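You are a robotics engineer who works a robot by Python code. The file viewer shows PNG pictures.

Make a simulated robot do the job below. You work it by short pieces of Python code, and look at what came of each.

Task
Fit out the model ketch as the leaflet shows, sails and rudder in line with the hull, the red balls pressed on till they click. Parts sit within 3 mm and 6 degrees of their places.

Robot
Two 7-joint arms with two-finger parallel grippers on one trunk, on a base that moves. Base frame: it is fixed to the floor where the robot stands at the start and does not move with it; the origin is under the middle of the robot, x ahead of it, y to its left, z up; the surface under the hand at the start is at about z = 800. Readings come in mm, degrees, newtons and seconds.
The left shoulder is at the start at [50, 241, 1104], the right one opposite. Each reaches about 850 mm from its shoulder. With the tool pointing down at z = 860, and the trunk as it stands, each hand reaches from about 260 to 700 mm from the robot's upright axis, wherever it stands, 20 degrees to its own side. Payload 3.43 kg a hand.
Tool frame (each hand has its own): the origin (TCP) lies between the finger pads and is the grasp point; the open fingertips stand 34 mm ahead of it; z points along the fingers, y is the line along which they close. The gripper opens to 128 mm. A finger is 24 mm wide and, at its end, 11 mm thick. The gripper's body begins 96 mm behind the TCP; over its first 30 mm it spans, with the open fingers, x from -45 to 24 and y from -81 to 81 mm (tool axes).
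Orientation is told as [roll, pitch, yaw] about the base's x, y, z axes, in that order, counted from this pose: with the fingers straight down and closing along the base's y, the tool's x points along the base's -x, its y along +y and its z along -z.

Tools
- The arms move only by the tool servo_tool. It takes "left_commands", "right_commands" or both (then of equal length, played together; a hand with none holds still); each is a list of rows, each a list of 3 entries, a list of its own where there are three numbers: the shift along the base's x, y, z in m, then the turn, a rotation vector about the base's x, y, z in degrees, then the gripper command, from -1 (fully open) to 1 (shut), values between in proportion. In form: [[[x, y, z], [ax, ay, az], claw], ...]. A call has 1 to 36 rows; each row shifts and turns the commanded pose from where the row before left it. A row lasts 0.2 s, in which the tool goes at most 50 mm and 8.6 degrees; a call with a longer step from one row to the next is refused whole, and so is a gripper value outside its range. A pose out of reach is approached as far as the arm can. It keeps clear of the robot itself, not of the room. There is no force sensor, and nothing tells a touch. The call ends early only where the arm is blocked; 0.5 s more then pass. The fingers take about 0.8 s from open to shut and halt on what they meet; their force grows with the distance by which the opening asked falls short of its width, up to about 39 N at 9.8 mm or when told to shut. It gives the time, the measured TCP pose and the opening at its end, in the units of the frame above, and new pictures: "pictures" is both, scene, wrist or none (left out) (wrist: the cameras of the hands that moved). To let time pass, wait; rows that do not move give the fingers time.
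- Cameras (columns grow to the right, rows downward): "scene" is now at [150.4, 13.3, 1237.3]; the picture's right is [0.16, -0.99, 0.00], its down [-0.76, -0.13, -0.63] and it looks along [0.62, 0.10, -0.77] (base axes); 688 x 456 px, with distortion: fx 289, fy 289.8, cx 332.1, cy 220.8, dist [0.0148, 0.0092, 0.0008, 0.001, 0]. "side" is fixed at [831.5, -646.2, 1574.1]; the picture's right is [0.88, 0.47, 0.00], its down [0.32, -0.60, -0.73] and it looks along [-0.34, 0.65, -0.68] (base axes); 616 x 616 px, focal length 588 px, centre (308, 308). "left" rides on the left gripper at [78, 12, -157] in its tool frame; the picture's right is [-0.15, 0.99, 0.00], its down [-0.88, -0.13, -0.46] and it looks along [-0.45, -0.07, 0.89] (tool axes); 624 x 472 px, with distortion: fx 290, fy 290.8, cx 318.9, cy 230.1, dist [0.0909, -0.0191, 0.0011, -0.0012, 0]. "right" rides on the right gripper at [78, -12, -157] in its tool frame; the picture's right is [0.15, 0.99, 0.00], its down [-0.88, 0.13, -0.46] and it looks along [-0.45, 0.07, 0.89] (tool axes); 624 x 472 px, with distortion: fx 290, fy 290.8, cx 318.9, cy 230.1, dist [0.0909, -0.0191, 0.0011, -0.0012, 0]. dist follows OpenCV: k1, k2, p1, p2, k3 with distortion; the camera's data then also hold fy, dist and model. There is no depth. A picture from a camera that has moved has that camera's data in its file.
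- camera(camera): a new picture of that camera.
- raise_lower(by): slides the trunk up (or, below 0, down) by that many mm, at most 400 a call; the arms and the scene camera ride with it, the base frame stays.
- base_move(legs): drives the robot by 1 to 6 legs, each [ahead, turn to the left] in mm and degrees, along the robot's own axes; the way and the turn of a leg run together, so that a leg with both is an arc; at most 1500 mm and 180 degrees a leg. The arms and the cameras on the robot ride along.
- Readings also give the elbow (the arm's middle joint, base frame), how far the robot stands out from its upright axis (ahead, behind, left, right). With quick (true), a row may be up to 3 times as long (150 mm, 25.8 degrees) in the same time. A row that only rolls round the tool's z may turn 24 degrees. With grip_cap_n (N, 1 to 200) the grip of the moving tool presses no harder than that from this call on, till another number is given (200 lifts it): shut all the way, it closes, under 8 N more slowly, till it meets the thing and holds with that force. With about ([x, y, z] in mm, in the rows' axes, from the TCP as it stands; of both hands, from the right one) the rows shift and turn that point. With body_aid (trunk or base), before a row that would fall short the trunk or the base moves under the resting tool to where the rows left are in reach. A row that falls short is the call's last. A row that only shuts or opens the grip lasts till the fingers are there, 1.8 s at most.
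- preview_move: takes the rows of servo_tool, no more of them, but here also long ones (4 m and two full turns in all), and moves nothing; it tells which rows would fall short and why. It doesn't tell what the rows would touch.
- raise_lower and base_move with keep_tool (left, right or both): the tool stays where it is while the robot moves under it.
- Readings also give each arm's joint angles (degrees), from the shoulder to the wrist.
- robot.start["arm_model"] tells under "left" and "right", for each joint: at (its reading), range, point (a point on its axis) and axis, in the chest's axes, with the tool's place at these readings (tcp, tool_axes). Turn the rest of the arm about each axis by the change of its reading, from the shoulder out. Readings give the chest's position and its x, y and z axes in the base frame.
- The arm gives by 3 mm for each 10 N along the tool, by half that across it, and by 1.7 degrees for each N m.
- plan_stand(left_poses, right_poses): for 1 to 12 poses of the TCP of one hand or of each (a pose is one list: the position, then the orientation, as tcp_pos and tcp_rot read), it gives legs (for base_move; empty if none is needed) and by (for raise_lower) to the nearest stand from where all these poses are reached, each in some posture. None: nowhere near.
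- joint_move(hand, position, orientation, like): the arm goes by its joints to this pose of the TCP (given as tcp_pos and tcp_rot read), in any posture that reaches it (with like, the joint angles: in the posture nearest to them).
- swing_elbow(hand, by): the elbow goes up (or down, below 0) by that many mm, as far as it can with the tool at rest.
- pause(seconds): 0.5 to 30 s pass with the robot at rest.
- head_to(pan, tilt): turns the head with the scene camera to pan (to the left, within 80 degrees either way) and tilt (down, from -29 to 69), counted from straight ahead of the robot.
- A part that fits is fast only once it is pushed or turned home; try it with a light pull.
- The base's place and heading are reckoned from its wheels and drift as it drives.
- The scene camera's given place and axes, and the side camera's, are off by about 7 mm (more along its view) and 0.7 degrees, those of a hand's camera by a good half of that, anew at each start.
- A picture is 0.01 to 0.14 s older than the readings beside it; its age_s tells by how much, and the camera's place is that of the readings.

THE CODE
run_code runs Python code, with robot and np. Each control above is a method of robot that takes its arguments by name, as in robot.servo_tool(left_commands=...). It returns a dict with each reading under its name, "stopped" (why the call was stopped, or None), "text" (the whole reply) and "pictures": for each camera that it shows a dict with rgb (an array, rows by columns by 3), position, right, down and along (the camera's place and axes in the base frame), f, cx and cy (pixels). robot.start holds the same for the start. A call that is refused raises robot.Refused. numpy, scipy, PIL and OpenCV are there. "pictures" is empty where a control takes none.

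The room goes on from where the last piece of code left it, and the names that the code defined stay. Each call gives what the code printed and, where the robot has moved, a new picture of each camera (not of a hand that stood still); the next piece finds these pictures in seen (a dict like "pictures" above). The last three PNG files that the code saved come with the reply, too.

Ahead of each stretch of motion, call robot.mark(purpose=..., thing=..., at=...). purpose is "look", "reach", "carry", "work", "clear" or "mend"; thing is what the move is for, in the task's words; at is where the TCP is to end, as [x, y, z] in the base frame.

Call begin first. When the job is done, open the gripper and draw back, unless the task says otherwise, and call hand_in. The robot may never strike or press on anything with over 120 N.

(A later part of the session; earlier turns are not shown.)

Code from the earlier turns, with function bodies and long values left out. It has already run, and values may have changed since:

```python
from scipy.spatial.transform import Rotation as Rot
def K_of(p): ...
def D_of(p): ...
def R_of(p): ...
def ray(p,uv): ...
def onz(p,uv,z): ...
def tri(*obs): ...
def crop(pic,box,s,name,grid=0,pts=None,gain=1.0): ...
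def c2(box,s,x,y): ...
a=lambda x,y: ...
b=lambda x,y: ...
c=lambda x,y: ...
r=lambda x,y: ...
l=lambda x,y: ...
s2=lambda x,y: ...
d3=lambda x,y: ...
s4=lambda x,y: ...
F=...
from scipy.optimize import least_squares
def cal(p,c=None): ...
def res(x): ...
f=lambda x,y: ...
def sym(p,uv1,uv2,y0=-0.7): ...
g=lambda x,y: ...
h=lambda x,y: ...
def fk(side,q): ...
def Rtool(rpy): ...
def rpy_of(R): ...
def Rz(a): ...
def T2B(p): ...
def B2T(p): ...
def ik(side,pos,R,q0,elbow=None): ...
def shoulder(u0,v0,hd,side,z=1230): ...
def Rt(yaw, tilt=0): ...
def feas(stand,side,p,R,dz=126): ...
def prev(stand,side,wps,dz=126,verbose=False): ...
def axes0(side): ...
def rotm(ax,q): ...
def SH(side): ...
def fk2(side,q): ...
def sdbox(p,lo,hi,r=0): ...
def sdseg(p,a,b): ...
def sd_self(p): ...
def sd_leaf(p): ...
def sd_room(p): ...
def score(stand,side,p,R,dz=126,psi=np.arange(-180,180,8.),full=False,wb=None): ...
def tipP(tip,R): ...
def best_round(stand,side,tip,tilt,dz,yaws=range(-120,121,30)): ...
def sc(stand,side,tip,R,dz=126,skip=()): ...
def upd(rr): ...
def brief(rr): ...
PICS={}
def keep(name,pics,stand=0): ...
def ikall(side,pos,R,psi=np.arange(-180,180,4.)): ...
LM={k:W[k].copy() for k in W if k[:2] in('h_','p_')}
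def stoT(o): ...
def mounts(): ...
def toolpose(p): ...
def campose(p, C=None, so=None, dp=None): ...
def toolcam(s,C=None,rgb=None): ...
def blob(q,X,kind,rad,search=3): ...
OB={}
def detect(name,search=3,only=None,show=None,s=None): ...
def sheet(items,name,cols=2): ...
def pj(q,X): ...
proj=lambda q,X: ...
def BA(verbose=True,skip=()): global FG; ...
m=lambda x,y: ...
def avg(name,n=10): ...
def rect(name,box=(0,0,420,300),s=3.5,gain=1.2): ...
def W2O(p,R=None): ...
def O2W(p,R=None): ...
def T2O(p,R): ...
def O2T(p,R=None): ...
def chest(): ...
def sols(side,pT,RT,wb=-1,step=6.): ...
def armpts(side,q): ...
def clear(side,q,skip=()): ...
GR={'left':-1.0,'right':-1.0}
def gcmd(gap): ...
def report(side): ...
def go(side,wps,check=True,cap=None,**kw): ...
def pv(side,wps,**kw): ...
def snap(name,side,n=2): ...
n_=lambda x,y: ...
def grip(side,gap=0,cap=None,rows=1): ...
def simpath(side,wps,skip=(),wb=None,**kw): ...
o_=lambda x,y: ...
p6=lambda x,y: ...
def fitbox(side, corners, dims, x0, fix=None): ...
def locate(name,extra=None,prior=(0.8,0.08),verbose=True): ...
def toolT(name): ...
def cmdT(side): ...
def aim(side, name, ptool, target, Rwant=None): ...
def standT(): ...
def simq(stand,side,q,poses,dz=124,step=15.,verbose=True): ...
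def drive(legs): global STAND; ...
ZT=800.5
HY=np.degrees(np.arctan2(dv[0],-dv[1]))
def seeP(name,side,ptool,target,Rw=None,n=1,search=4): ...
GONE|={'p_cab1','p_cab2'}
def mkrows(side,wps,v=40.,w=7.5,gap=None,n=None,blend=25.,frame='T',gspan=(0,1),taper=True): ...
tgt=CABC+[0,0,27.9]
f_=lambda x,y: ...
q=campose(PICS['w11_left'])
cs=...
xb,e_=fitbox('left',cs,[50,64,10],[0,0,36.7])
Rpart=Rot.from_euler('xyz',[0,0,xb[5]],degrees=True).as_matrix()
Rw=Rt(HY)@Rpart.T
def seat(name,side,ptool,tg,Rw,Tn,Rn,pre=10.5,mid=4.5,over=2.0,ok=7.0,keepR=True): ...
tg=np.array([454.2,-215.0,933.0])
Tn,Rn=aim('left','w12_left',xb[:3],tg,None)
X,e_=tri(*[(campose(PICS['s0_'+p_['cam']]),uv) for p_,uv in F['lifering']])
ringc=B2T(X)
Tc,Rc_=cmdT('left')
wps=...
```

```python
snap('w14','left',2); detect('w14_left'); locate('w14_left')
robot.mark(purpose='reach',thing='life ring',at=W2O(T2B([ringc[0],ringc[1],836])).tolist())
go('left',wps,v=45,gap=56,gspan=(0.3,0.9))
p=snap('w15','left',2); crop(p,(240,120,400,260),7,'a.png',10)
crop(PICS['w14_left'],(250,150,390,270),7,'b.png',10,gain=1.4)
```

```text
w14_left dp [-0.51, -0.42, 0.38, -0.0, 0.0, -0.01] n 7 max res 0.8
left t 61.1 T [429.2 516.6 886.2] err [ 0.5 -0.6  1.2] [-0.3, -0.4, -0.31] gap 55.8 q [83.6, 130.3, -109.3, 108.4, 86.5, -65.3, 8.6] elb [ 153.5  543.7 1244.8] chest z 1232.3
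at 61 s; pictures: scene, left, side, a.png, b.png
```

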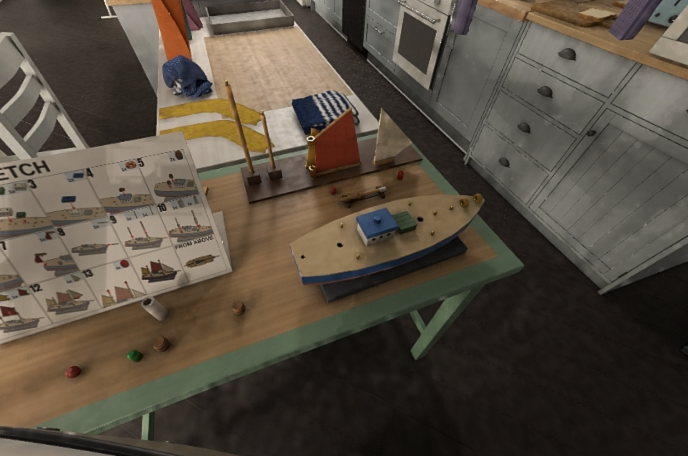

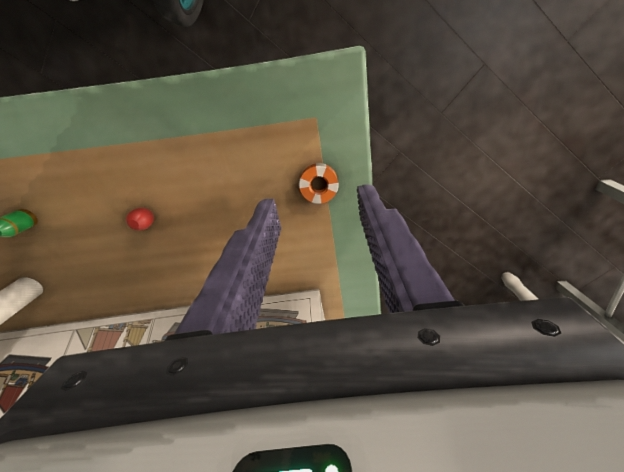

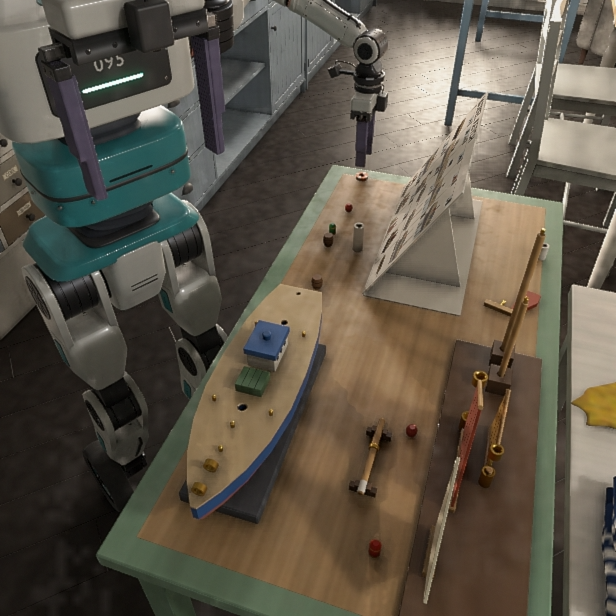

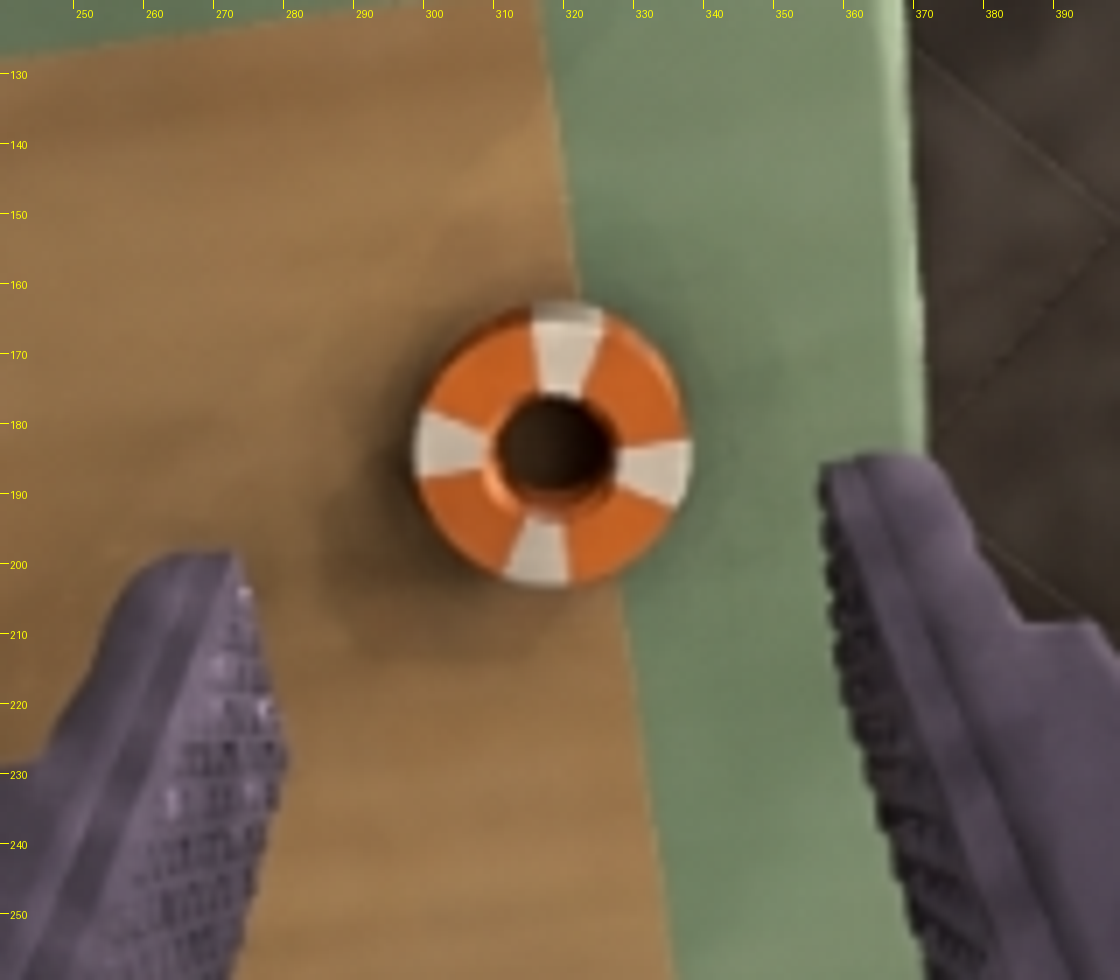

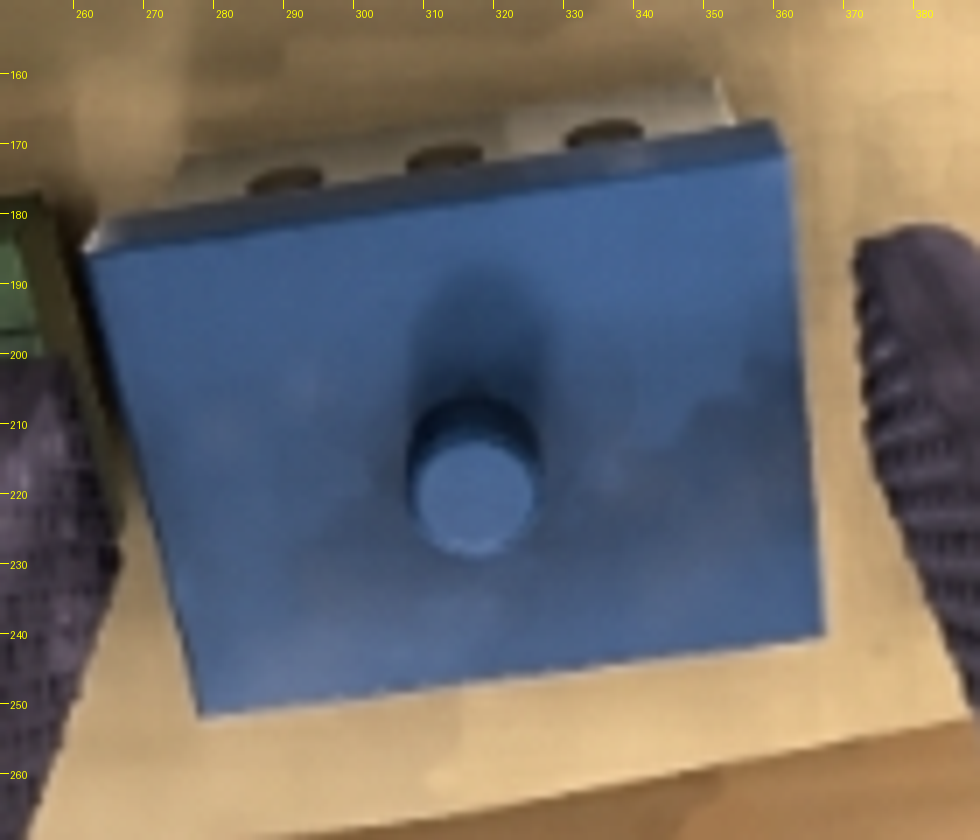

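```python
f_=lambda x,y:c2((240,120),7,x,y); q=campose(PICS['w15_left'])
def circfit(q,uvs,z):
    Pn=np.array([B2T(onz(q,uv,z))[:2] for uv in uvs]); s=least_squares(lambda x:np.linalg.norm(Pn-x[:2],axis=1)-x[2],np.r_[Pn.mean(0),5]); return s.x,np.abs(s.fun).max()
rc,e_=circfit(q,[f_(*x) for x in[(414,450),(692,460),(545,588),(567,320),(455,550),(650,548),(660,362)]],808.5); print(rc,e_)
bd=B2T(onz(q,f_(540,575),808.5))-B2T(onz(q,f_(567,325),808.5)); bd2=B2T(onz(q,f_(688,473),808.5))-B2T(onz(q,f_(418,444),808.5))
band=np.mean([np.degrees(np.arctan2(bd[1],bd[0])),np.degrees(np.arctan2(bd2[1],bd2[0]))-90]); print('band',band)
g_=lambda x,y:c2((250,150),7,x,y); q=campose(PICS['w14_left'])
cs_=[B2T(onz(q,g_(*x),943.7)) for x in[(84,257),(790,158),(826,635),(200,718)]]; print('roof',np.mean(cs_,0)); ROOFP=np.mean(cs_,0)
for z in(951,952,953): print('knob',z,circfit(q,[g_(*x) for x in[(415,497),(535,495),(475,556),(474,438)]],z))
Tn,Rn=aim('left','w15_left',np.zeros(3),[rc[0],rc[1],836.2],Rt(0))
go('left',[(Tn,Rn)],gap=48,v=30)
grip('left',0,cap=15)
p=snap('w16','left',1); crop(p,(260,150,380,260),8,'a.png',10)
```

```text
[428.  517.3  16.6] 0.31074563809167444
band -15.210281825570672
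roof [ 454.8 -215.5  943.7]
knob 951 (array([ 455.7, -215.6,    5.8]), np.float64(0.24479228727803903))
knob 952 (array([ 455.2, -215.5,    5.8]), np.float64(0.24335538808960244))
knob 953 (array([ 454.8, -215.5,    5.7]), np.float64(0.24191848890739553))
part now [429.23, 516.43, 886.07] target [428.05, 517.32, 836.2] turn [0.27, 0.42, 0.41]
left t 62.5 T [428.3 517.5 836.6] err [ 0.8 -0.7  1.5] [0.03, -0.32, -0.22] gap 48.4 q [85.9, 125.7, -119.4, 104.4, 83.4, -57.9, 11.1] elb [ 176.   543.1 1233.7] chest z 1229.9
left t 64.3 T [428.4 517.5 836.6] err [ 0.9 -0.7  1.5] [-0.07, -0.32, -0.22] gap 31.1 q [85.9, 125.7, -119.4, 104.3, 83.4, -57.9, 11.1] elb [ 176.   543.1 1233.7] chest z 1229.9
at 64 s; pictures: scene, left, side, a.png
```

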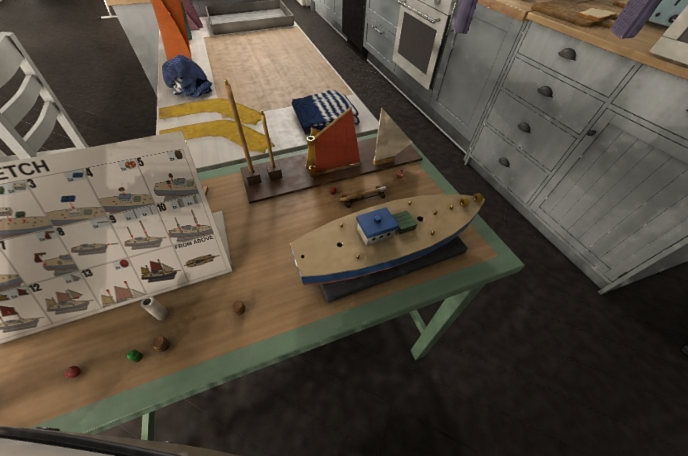

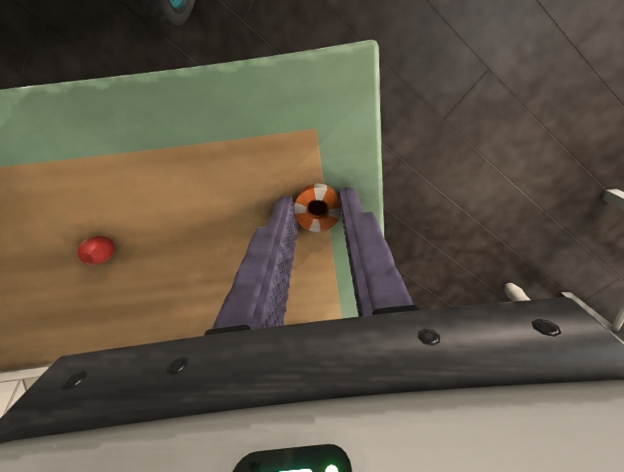

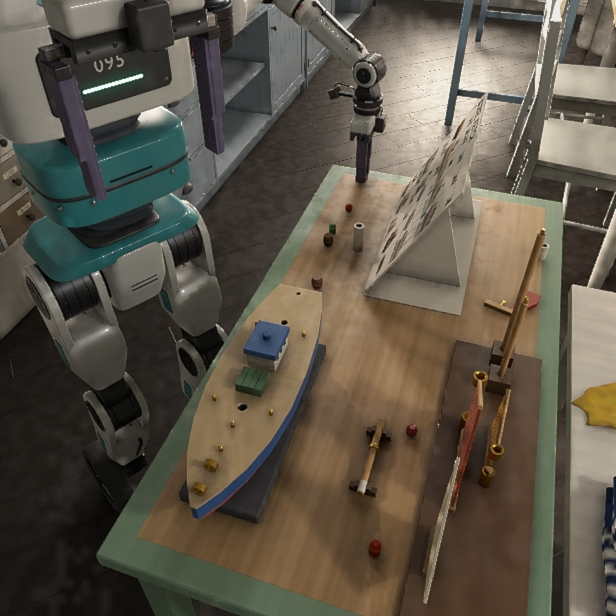

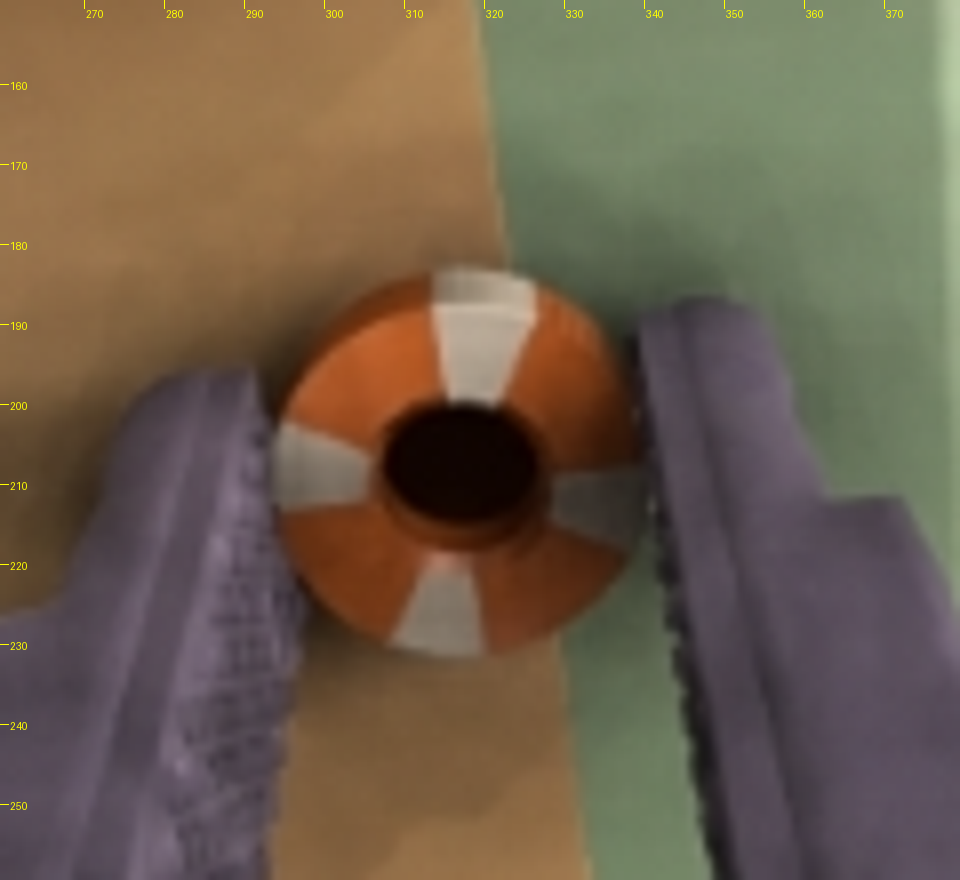

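```python
def circtool(side,uvs,z):
    q=toolcam(side); Pn=np.array([onz(q,uv,z)[:2] for uv in uvs]); s=least_squares(lambda x:np.linalg.norm(Pn-x[:2],axis=1)-x[2],np.r_[Pn.mean(0),5]); return s.x,np.abs(s.fun).max()
f_=lambda x,y:c2((260,150),8,x,y)
ct,e_=circtool('left',[f_(*x) for x in[(432,305),(536,314),(283,421),(278,510),(390,642),(487,655),(628,553),(642,465)]],27.6); print(ct,e_)
pt=np.array([ct[0],ct[1],36.1]); tg=ROOFP.copy(); Rw=Rt(-60)
Tc,Rc_=cmdT('left')
robot.mark(purpose='carry',thing='life ring',at=W2O(T2B(tg+[0,0,36])).tolist())
end=tg-Rw@pt+[0,0,14]-[0.5,-1,0.5]
go('left',[(Tc+[10,-5,55],Rc_),((520,370,945),Rt(-5)),((540,130,990),Rt(-25)),((480,-150,1015),Rt(-55)),(end,Rw)],v=45)
Tn,Rn=seeP('w17','left',pt,tg,Rw,n=2); print(OB['w17_left'].keys())
crop(PICS['w17_left'],(260,150,380,260),8,'a.png',10,[f_(*x) for x in[(432,305),(536,314),(283,421),(278,510),(390,642),(487,655),(628,553),(642,465)]],gain=1.2)
```

```text
[ 0.8 -0.  16. ] 0.4514219455610764
left t 68.8 T [ 455.6 -216.7  993.8] err [ 0.9 -1.5  0.5] [-0.4, -0.11, -0.41] gap 31.1 q [90.1, 6.3, -90.6, 70.0, 90.2, -89.1, 34.3] elb [ 457.5   87.3 1232.3] chest z 1232.8
w17_left dp [-0.62, 0.05, 0.1, -0.01, 0.01, 0.0] n 4 max res 0.8
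actual-cmd [0.22, -0.88, 0.75]
part now [454.57, -215.65, 957.95] target [454.8, -215.55, 943.7] turn [0.37, 0.07, 0.39]
dict_keys(['h_miz', 'p_barN', 'p_barF', 'p_lampF'])
at 69 s; pictures: scene, left, side, a.png
```

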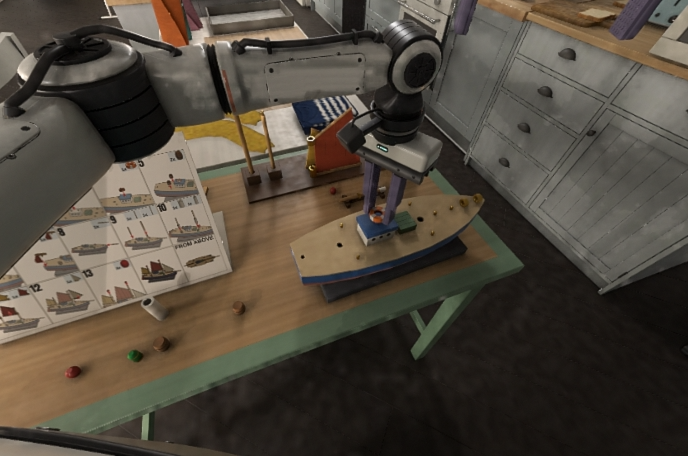

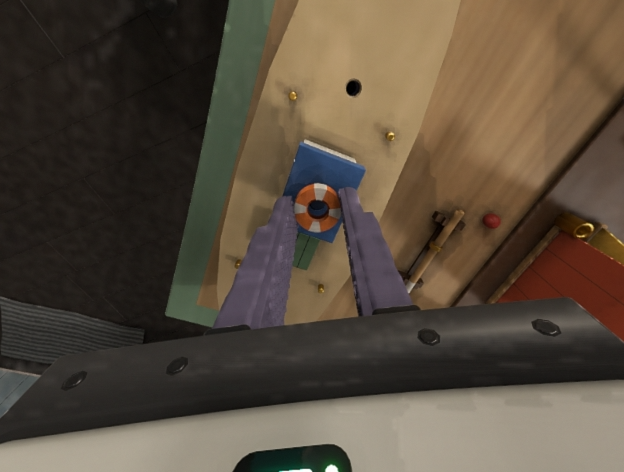

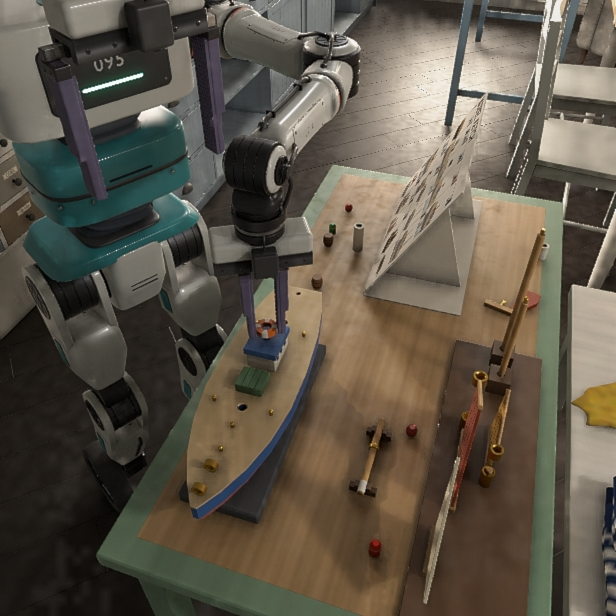

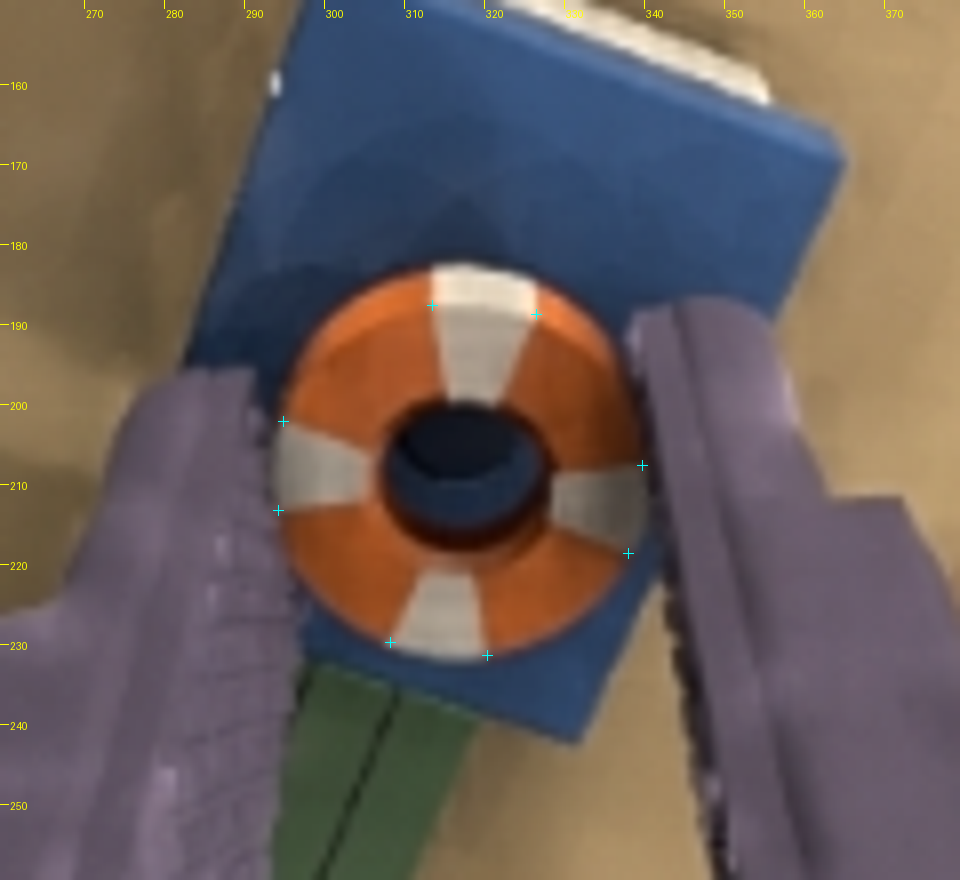

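```python
Tn,Rn=aim('left','w17_left',pt,tg,None)
robot.mark(purpose='work',thing='life ring',at=W2O(T2B(tg+[0,0,36])).tolist())
seat('w18','left',pt,tg,None,Tn+[-0.3,0,0],Rn,pre=11,mid=5,ok=7,over=1.5)
crop(PICS[list(PICS)[-1]],(260,150,380,260),6,'a.png',10,[f_(*x) for x in[(432,305),(536,314),(283,421),(278,510),(390,642),(487,655),(628,553),(642,465)]],gain=1.2)
```

```text
part now [454.57, -215.65, 957.95] target [454.8, -215.55, 943.7] turn [0.0, 0.0, 0.0]
left t 69.9 T [ 456.4 -214.9  983.4] err [ 1.8  0.1 -0.7] [-0.4, -0.11, -0.31] gap 31.1 q [89.2, 6.3, -91.0, 69.9, 89.5, -88.4, 34.3] elb [ 459.1   87.  1231.4] chest z 1232.8
w18a_left dp [-1.31, -1.03, 0.56, -0.01, 0.01, 0.02] n 4 max res 0.8
actual-cmd [0.74, -1.06, 0.32]
part now [455.05, -215.73, 948.27] target [454.8, -215.55, 943.7] turn [0.0, 0.0, 0.0]
left t 70.7 T [ 456.  -215.4  979.7] err [ 1.4 -0.3  2.1] [-0.35, -0.2, -0.21] gap 31.1 q [88.6, 6.2, -91.2, 69.7, 89.0, -87.9, 34.2] elb [ 456.9   83.4 1225. ] chest z 1232.9
w18b_left dp [-0.4, -0.83, 0.28, -0.01, 0.0, -0.02] n 4 max res 0.7
actual-cmd [1.21, -1.02, 1.72]
part now [455.58, -215.66, 943.17] target [454.8, -215.55, 943.7] turn [0.0, 0.0, 0.0]
at 71 s; pictures: scene, left, side, a.png
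```

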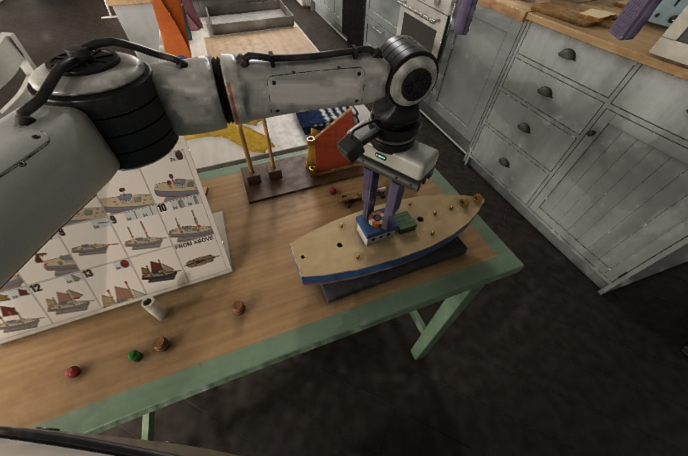

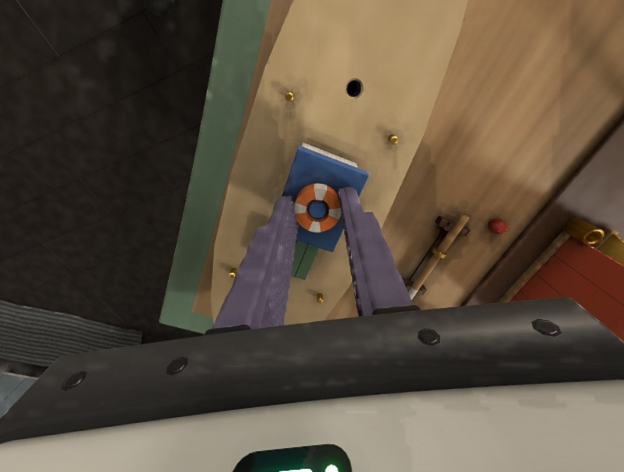

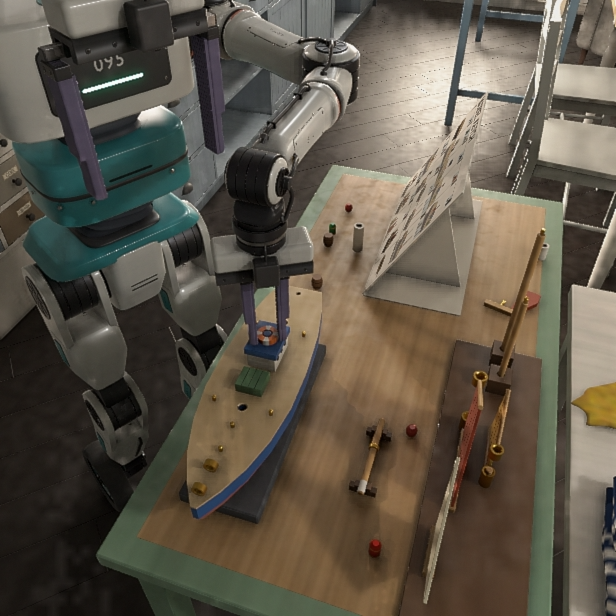

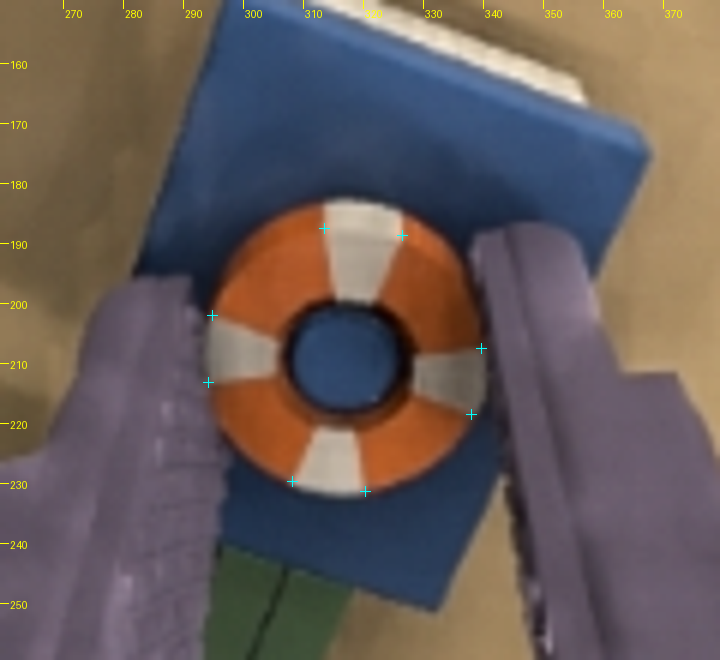

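```python
X,e_=tri(*[(campose(PICS['s0_'+p_['cam']]),uv) for p_,uv in F['barrel1']]); b1=B2T(X); print(b1,e_)
Tc,Rc_=cmdT('left')
robot.mark(purpose='clear',thing='life ring',at=W2O(T2B(Tc+[0,0,35])).tolist())
grip('left',44)
robot.mark(purpose='reach',thing='first barrel',at=W2O(T2B([b1[0],b1[1],840])).tolist())
go('left',[(Tc+[0,0,35],Rc_),((455,-100,1005),Rt(-55)),((445,50,975),Rt(-45)),((b1[0],b1[1],890),Rt(-45))],v=45)
p=snap('w19','left',2); crop(p,(260,140,380,250),8,'a.png',10,gain=1.3)
```

```text
[443.7  79.  825.5] [0.1 1.  1. ]
left t 71.5 T [ 455.6 -215.8  977.8] err [ 1.  -0.7  0.2] [-0.35, -0.2, -0.31] gap 44.2 q [88.6, 6.3, -91.3, 69.8, 88.9, -87.8, 34.2] elb [ 459.4   85.8 1225.1] chest z 1232.8
left t 74.1 T [443.9  78.6 889.6] err [ 0.2 -0.4 -0.4] [-0.28, -0.14, -0.51] gap 44.2 q [78.9, 60.6, -99.7, 124.8, 74.0, -77.2, 51.9] elb [ 459.1  372.7 1194.6] chest z 1232.8
at 74 s; pictures: scene, left, side, a.png
```

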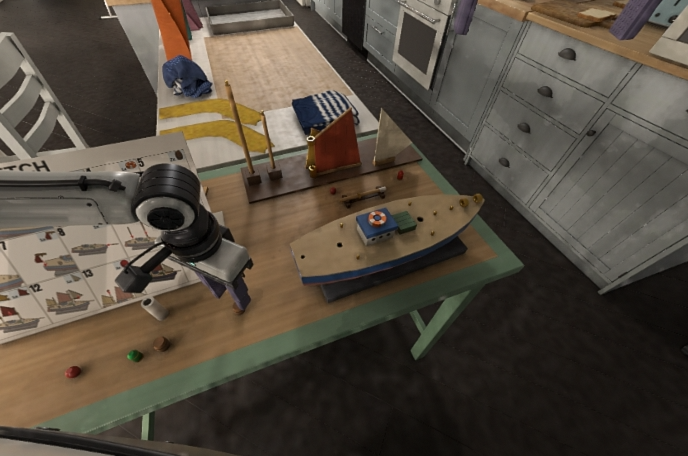

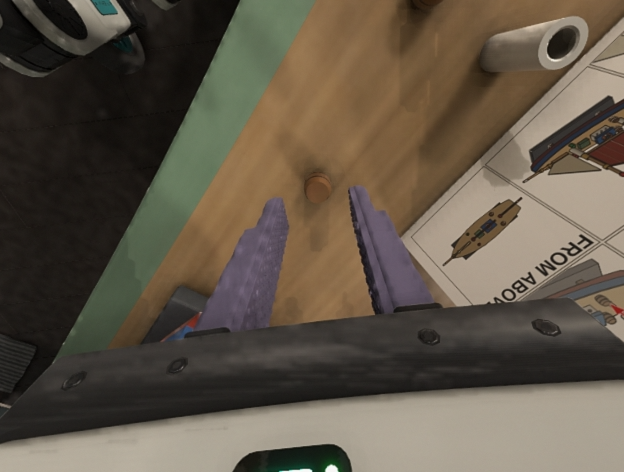

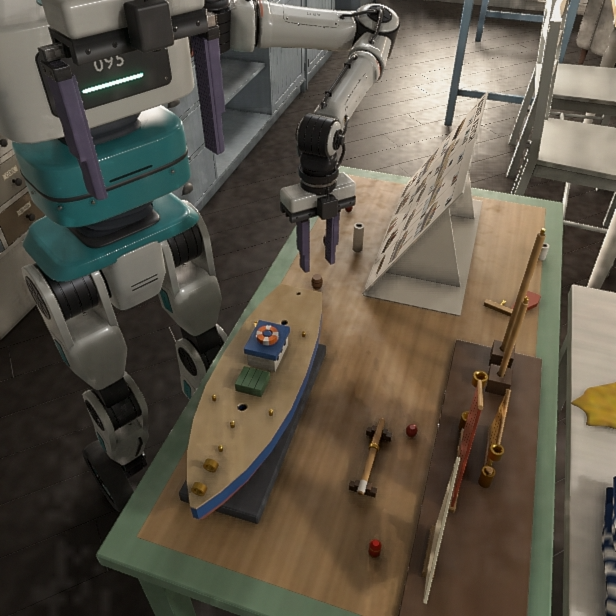

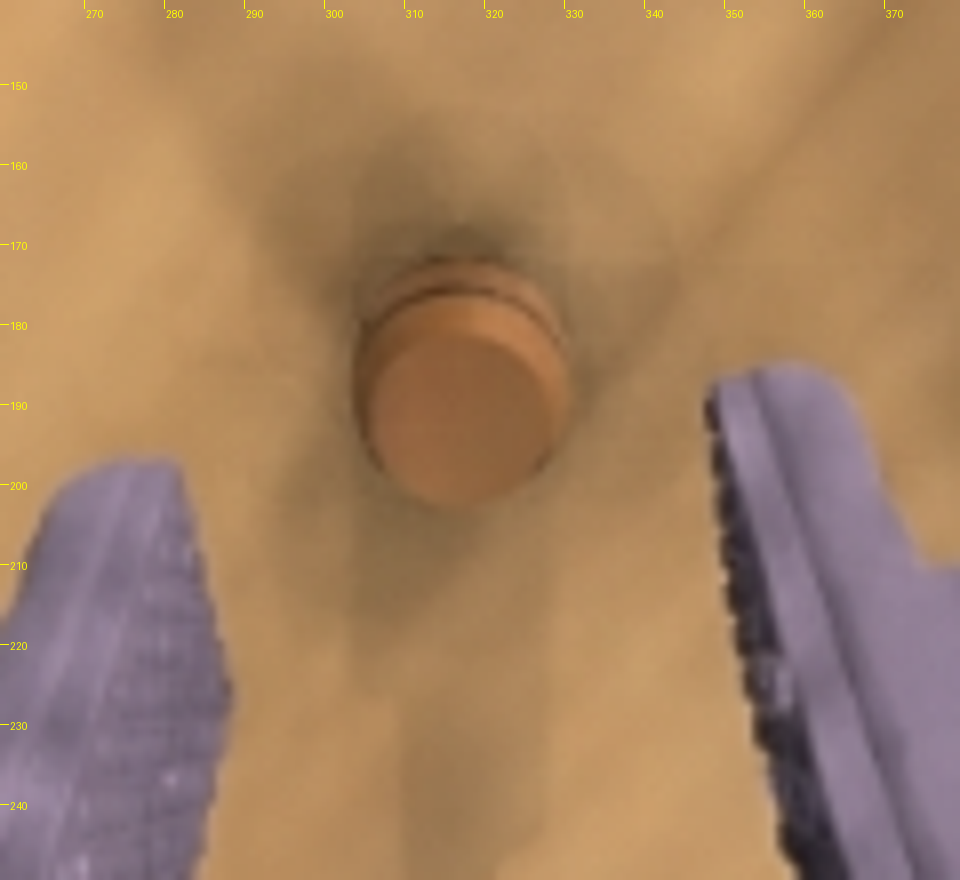

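```python
f_=lambda x,y:c2((260,140),8,x,y); q=campose(PICS['w19_left'])
uv=[f_(*x) for x in[(370,420),(557,418),(465,333),(462,508),(398,358),(530,358)]]
for z in(823.5,825,826.5): print(z,circfit(q,uv,z))
bc=circfit(q,uv,825)[0]
Tn,Rn=aim('left','w19_left',np.zeros(3),[bc[0],bc[1],839],Rt(-45))
go('left',[(Tn,Rn)],gap=36,v=30)
grip('left',0,cap=15)
p=snap('w20','left',1); zg=toolT('w20_left')[0][2]; print(zg)
tg=np.r_[B2T(LM['p_barF'])[:2],905.0]; Rw=Rt(-90); pt=np.array([0,0,zg-ZT])
robot.mark(purpose='carry',thing='first barrel',at=W2O(T2B(tg+[0,0,38])).tolist())
go('left',[(Tn+[2,0,80],Rn),((470,10,985),Rt(-60)),((490,-130,975),Rt(-88)),(tg-Rw@pt+[0,0,13.5]-[0.6,-1,0.5],Rw)],v=45)
seeP('w21','left',pt,tg,None,n=2); print(OB['w21_left'].keys())
sheet([crop(PICS[n],(275,170,365,250),9,None,10,gain=1.4) for n in('w20_left','w21_left')],'a.png')
```

```text
823.5 (array([444.9,  77.8,   9.3]), np.float64(0.09774883321660433))
825 (array([444.6,  78.3,   9.2]), np.float64(0.09708011006715012))
826.5 (array([444.2,  78.7,   9.1]), np.float64(0.09641138693234907))
part now [444.37, 78.36, 889.48] target [444.56, 78.26, 839.0] turn [0.29, 0.17, 0.52]
left t 75.5 T [443.8  79.2 840.1] err [-0.1  0.3  0.6] [-0.43, -0.17, -0.23] gap 39.8 q [72.8, 58.1, -102.1, 120.1, 67.8, -72.0, 52.6] elb [ 463.1  361.3 1174.5] chest z 1232.8
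left t 76.7 T [443.9  79.3 839.9] err [-0.   0.4  0.4] [-0.43, -0.17, -0.23] gap 21.6 q [72.8, 58.1, -102.1, 120.1, 67.8, -72.0, 52.6] elb [ 463.1  361.3 1174.5] chest z 1232.8
839.9822423703465
left t 79.2 T [ 492.5 -159.3  958.7] err [-0.7 -0.5  1.2] [-0.2, -0.1, 0.19] gap 21.6 q [86.8, 17.3, -92.1, 78.0, 87.5, -86.1, 1.7] elb [ 481.   140.1 1215.4] chest z 1232.8
w21_left dp [-0.34, -0.4, 0.59, 0.01, 0.0, 0.02] n 3 max res 0.9
actual-cmd [0.25, -0.81, 1.61]
part now [493.53, -159.68, 919.61] target [493.79, -159.75, 905.0] turn [0.0, 0.0, 0.0]
dict_keys(['h_rud', 'h_miz', 'p_barN'])
at 79 s; pictures: scene, left, side, a.png
```

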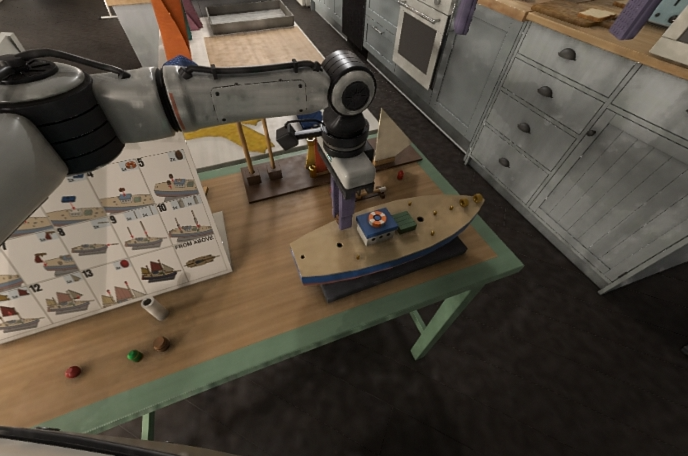

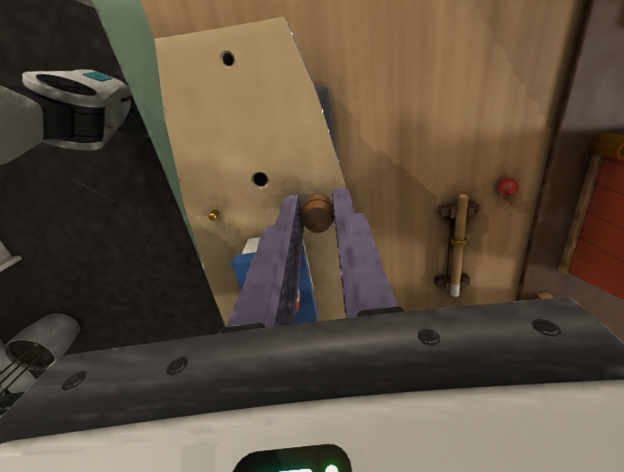

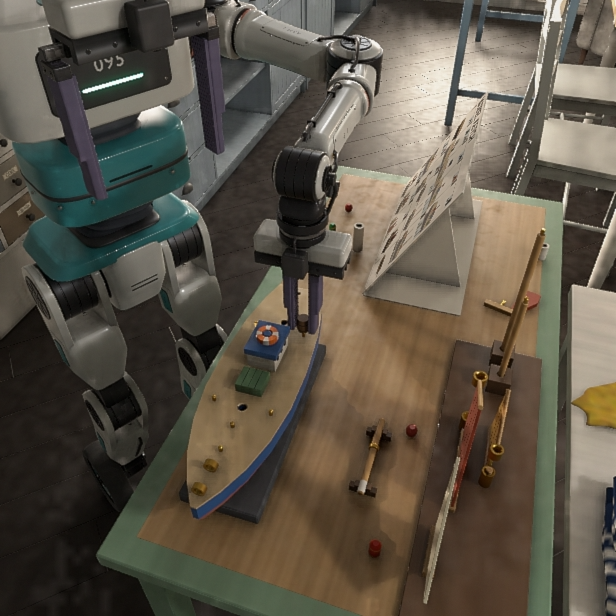

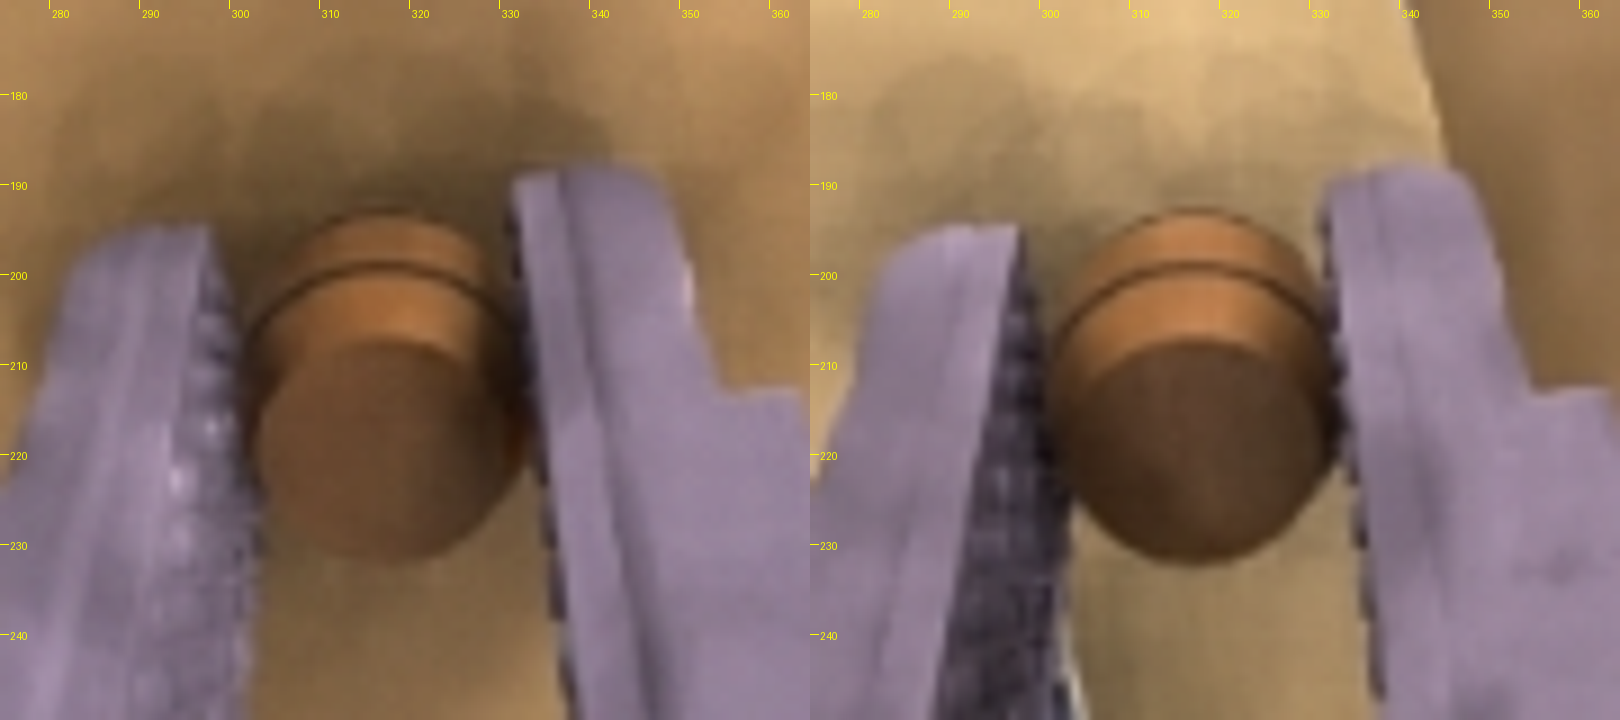

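```python
f_=lambda x,y:c2((275,170),9,x,y)
top=[f_(x-810,y) for x,y in[(1195,340),(1195,566),(1110,362),(1280,362),(1098,525),(1290,525)]]
q=toolcam('left')
for Hh in(23,24,25,26):
    ct,e_=circtool('left',top,zg-ZT-Hh); 
    # height at which the hoops' front edges lie if their radius is 11
    zs=[]
    for uv in(f_(1195-810,264),f_(1195-810,210)):
        o,d=ray(q,uv); t=(ct[0]+11-o[0])/d[0]; zs.append(zg-ZT-(o+t*d)[2])
    print(Hh,np.round(ct,2).tolist(),np.round(zs,1),'sum',round(sum(zs),1))
```

```text
23 [-1.25, -0.11, 9.13] [14.3  2.9] sum 17.3
24 [-0.79, -0.04, 9.08] [15.5  4.2] sum 19.8
25 [-0.32, 0.04, 9.02] [16.8  5.5] sum 22.3
26 [0.14, 0.11, 8.97] [18.   6.8] sum 24.8
at 79 s; pictures: none, as the robot has not moved
```

```python
_mk=mkrows
def mkrows(side,wps,**kw):
    gs=kw.pop('gspan',(0,1)); rows,end,g=_mk(side,wps,**kw); k=int(gs[0]*len(rows))
    for j,r_ in enumerate(rows): r_[2]=float(GR[side] if j<k else g)
    return rows,end,g
pt=np.array([0,0.08,zg-ZT]); Tn,Rn=aim('left','w21_left',pt,tg,None)
robot.mark(purpose='work',thing='first barrel',at=W2O(T2B(tg+[0,0,39])).tolist())
seat('w22','left',pt,tg,None,Tn+[-0.3,0,0.5],Rn,pre=11,mid=5,ok=7.3,over=2)
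crop(PICS[list(PICS)[-1]],(275,170,365,250),7,'a.png',10,top,gain=1.4)
```

```text
part now [493.61, -159.68, 919.61] target [493.79, -159.75, 905.0] turn [0.0, 0.0, 0.0]
left t 80.3 T [ 493.7 -159.8  950.1] err [ 0.6 -1.   1.7] [-0.2, -0.1, 0.19] gap 21.6 q [86.6, 17.1, -93.6, 77.6, 87.7, -84.6, 1.7] elb [ 481.6  142.1 1211.6] chest z 1232.8
w22a_left dp [-0.71, -0.22, 0.78, 0.01, 0.01, 0.02] n 3 max res 0.9
actual-cmd [0.36, -1.08, 1.82]
part now [493.58, -160.08, 910.71] target [493.79, -159.75, 905.0] turn [0.0, 0.0, 0.0]
left t 81.1 T [ 493.6 -159.7  943.4] err [ 0.5 -0.8  2. ] [-0.3, -0.2, 0.19] gap 21.6 q [86.0, 17.0, -93.7, 77.3, 87.2, -84.1, 1.6] elb [ 479.3  139.7 1212.8] chest z 1232.9
w22b_left dp [-0.38, -0.37, 0.25, 0.03, -0.01, 0.1] n 3 max res 4.1
actual-cmd [0.76, -1.27, 2.73]
part now [494.06, -160.31, 904.62] target [493.79, -159.75, 905.0] turn [0.0, 0.0, 0.0]
at 81 s; pictures: scene, left, side, a.png
```

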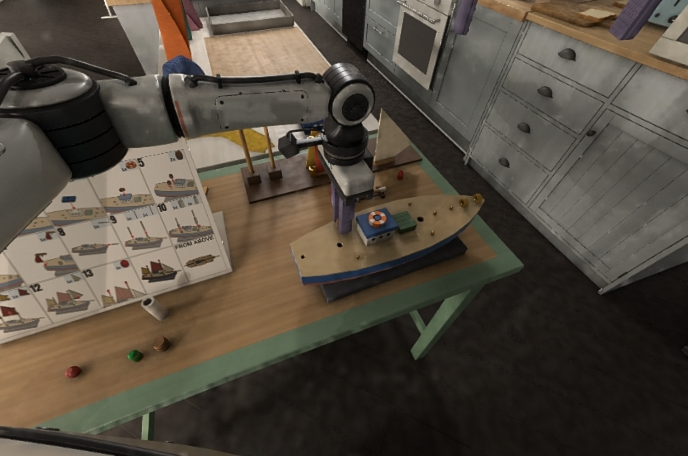

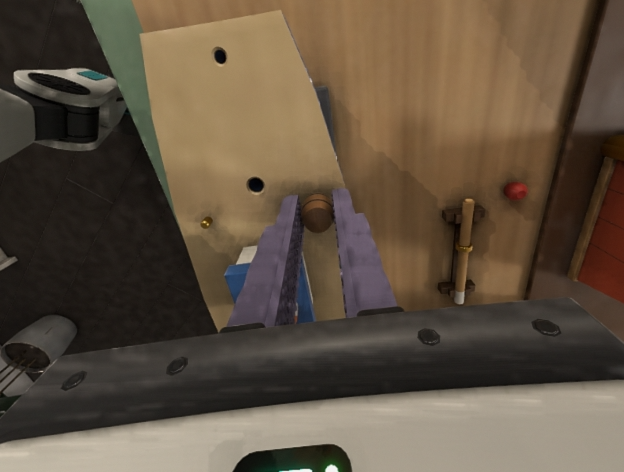

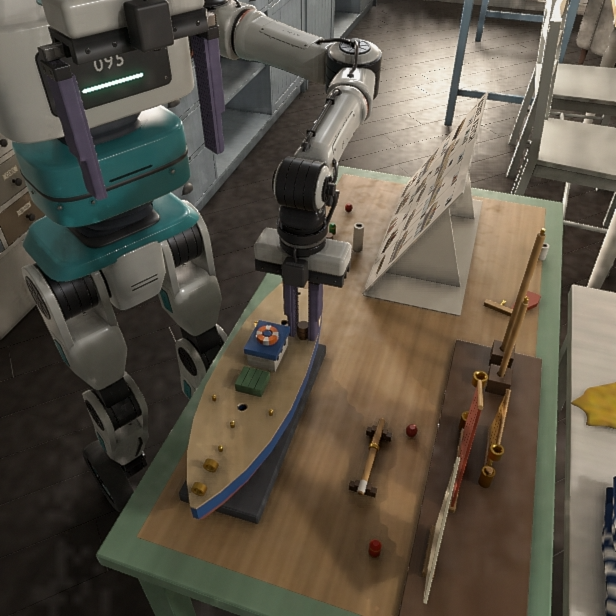

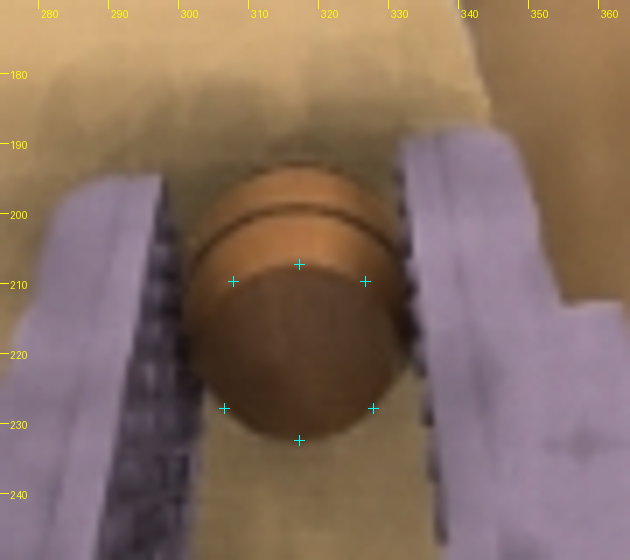

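```python
GONE.add('p_barF'); OB.pop('w22b_left',None)
Tc,Rc_=cmdT('left'); b2=np.array([425.0,221.5])
robot.mark(purpose='clear',thing='first barrel',at=W2O(T2B(Tc+[0,0,40])).tolist())
grip('left',36)
robot.mark(purpose='reach',thing='second barrel',at=W2O(T2B([*b2,840])).tolist())
go('left',[(Tc+[0,0,45],Rc_),((485,0,980),Rt(-75)),((455,150,935),Rt(-62)),((*b2,885),Rt(-60))],v=45)
p=snap('w23','left',2); crop(p,(260,140,380,250),6,'a.png',10,gain=1.3)
```

```text
left t 81.9 T [ 494.9 -160.2  941.4] err [ 1.8 -1.4  0. ] [-0.2, -0.2, -0.41] gap 35.4 q [85.9, 17.0, -93.8, 77.4, 87.1, -83.9, 1.1] elb [ 483.4  140.4 1210.3] chest z 1232.7
left t 85.0 T [426.3 221.7 884.4] err [ 1.3  0.2 -0.6] [-0.55, 0.15, -0.01] gap 35.4 q [74.9, 91.7, -102.4, 136.1, 69.8, -70.6, 18.6] elb [ 350.6  495.5 1222.7] chest z 1232.7
at 85 s; pictures: scene, left, side, a.png
```

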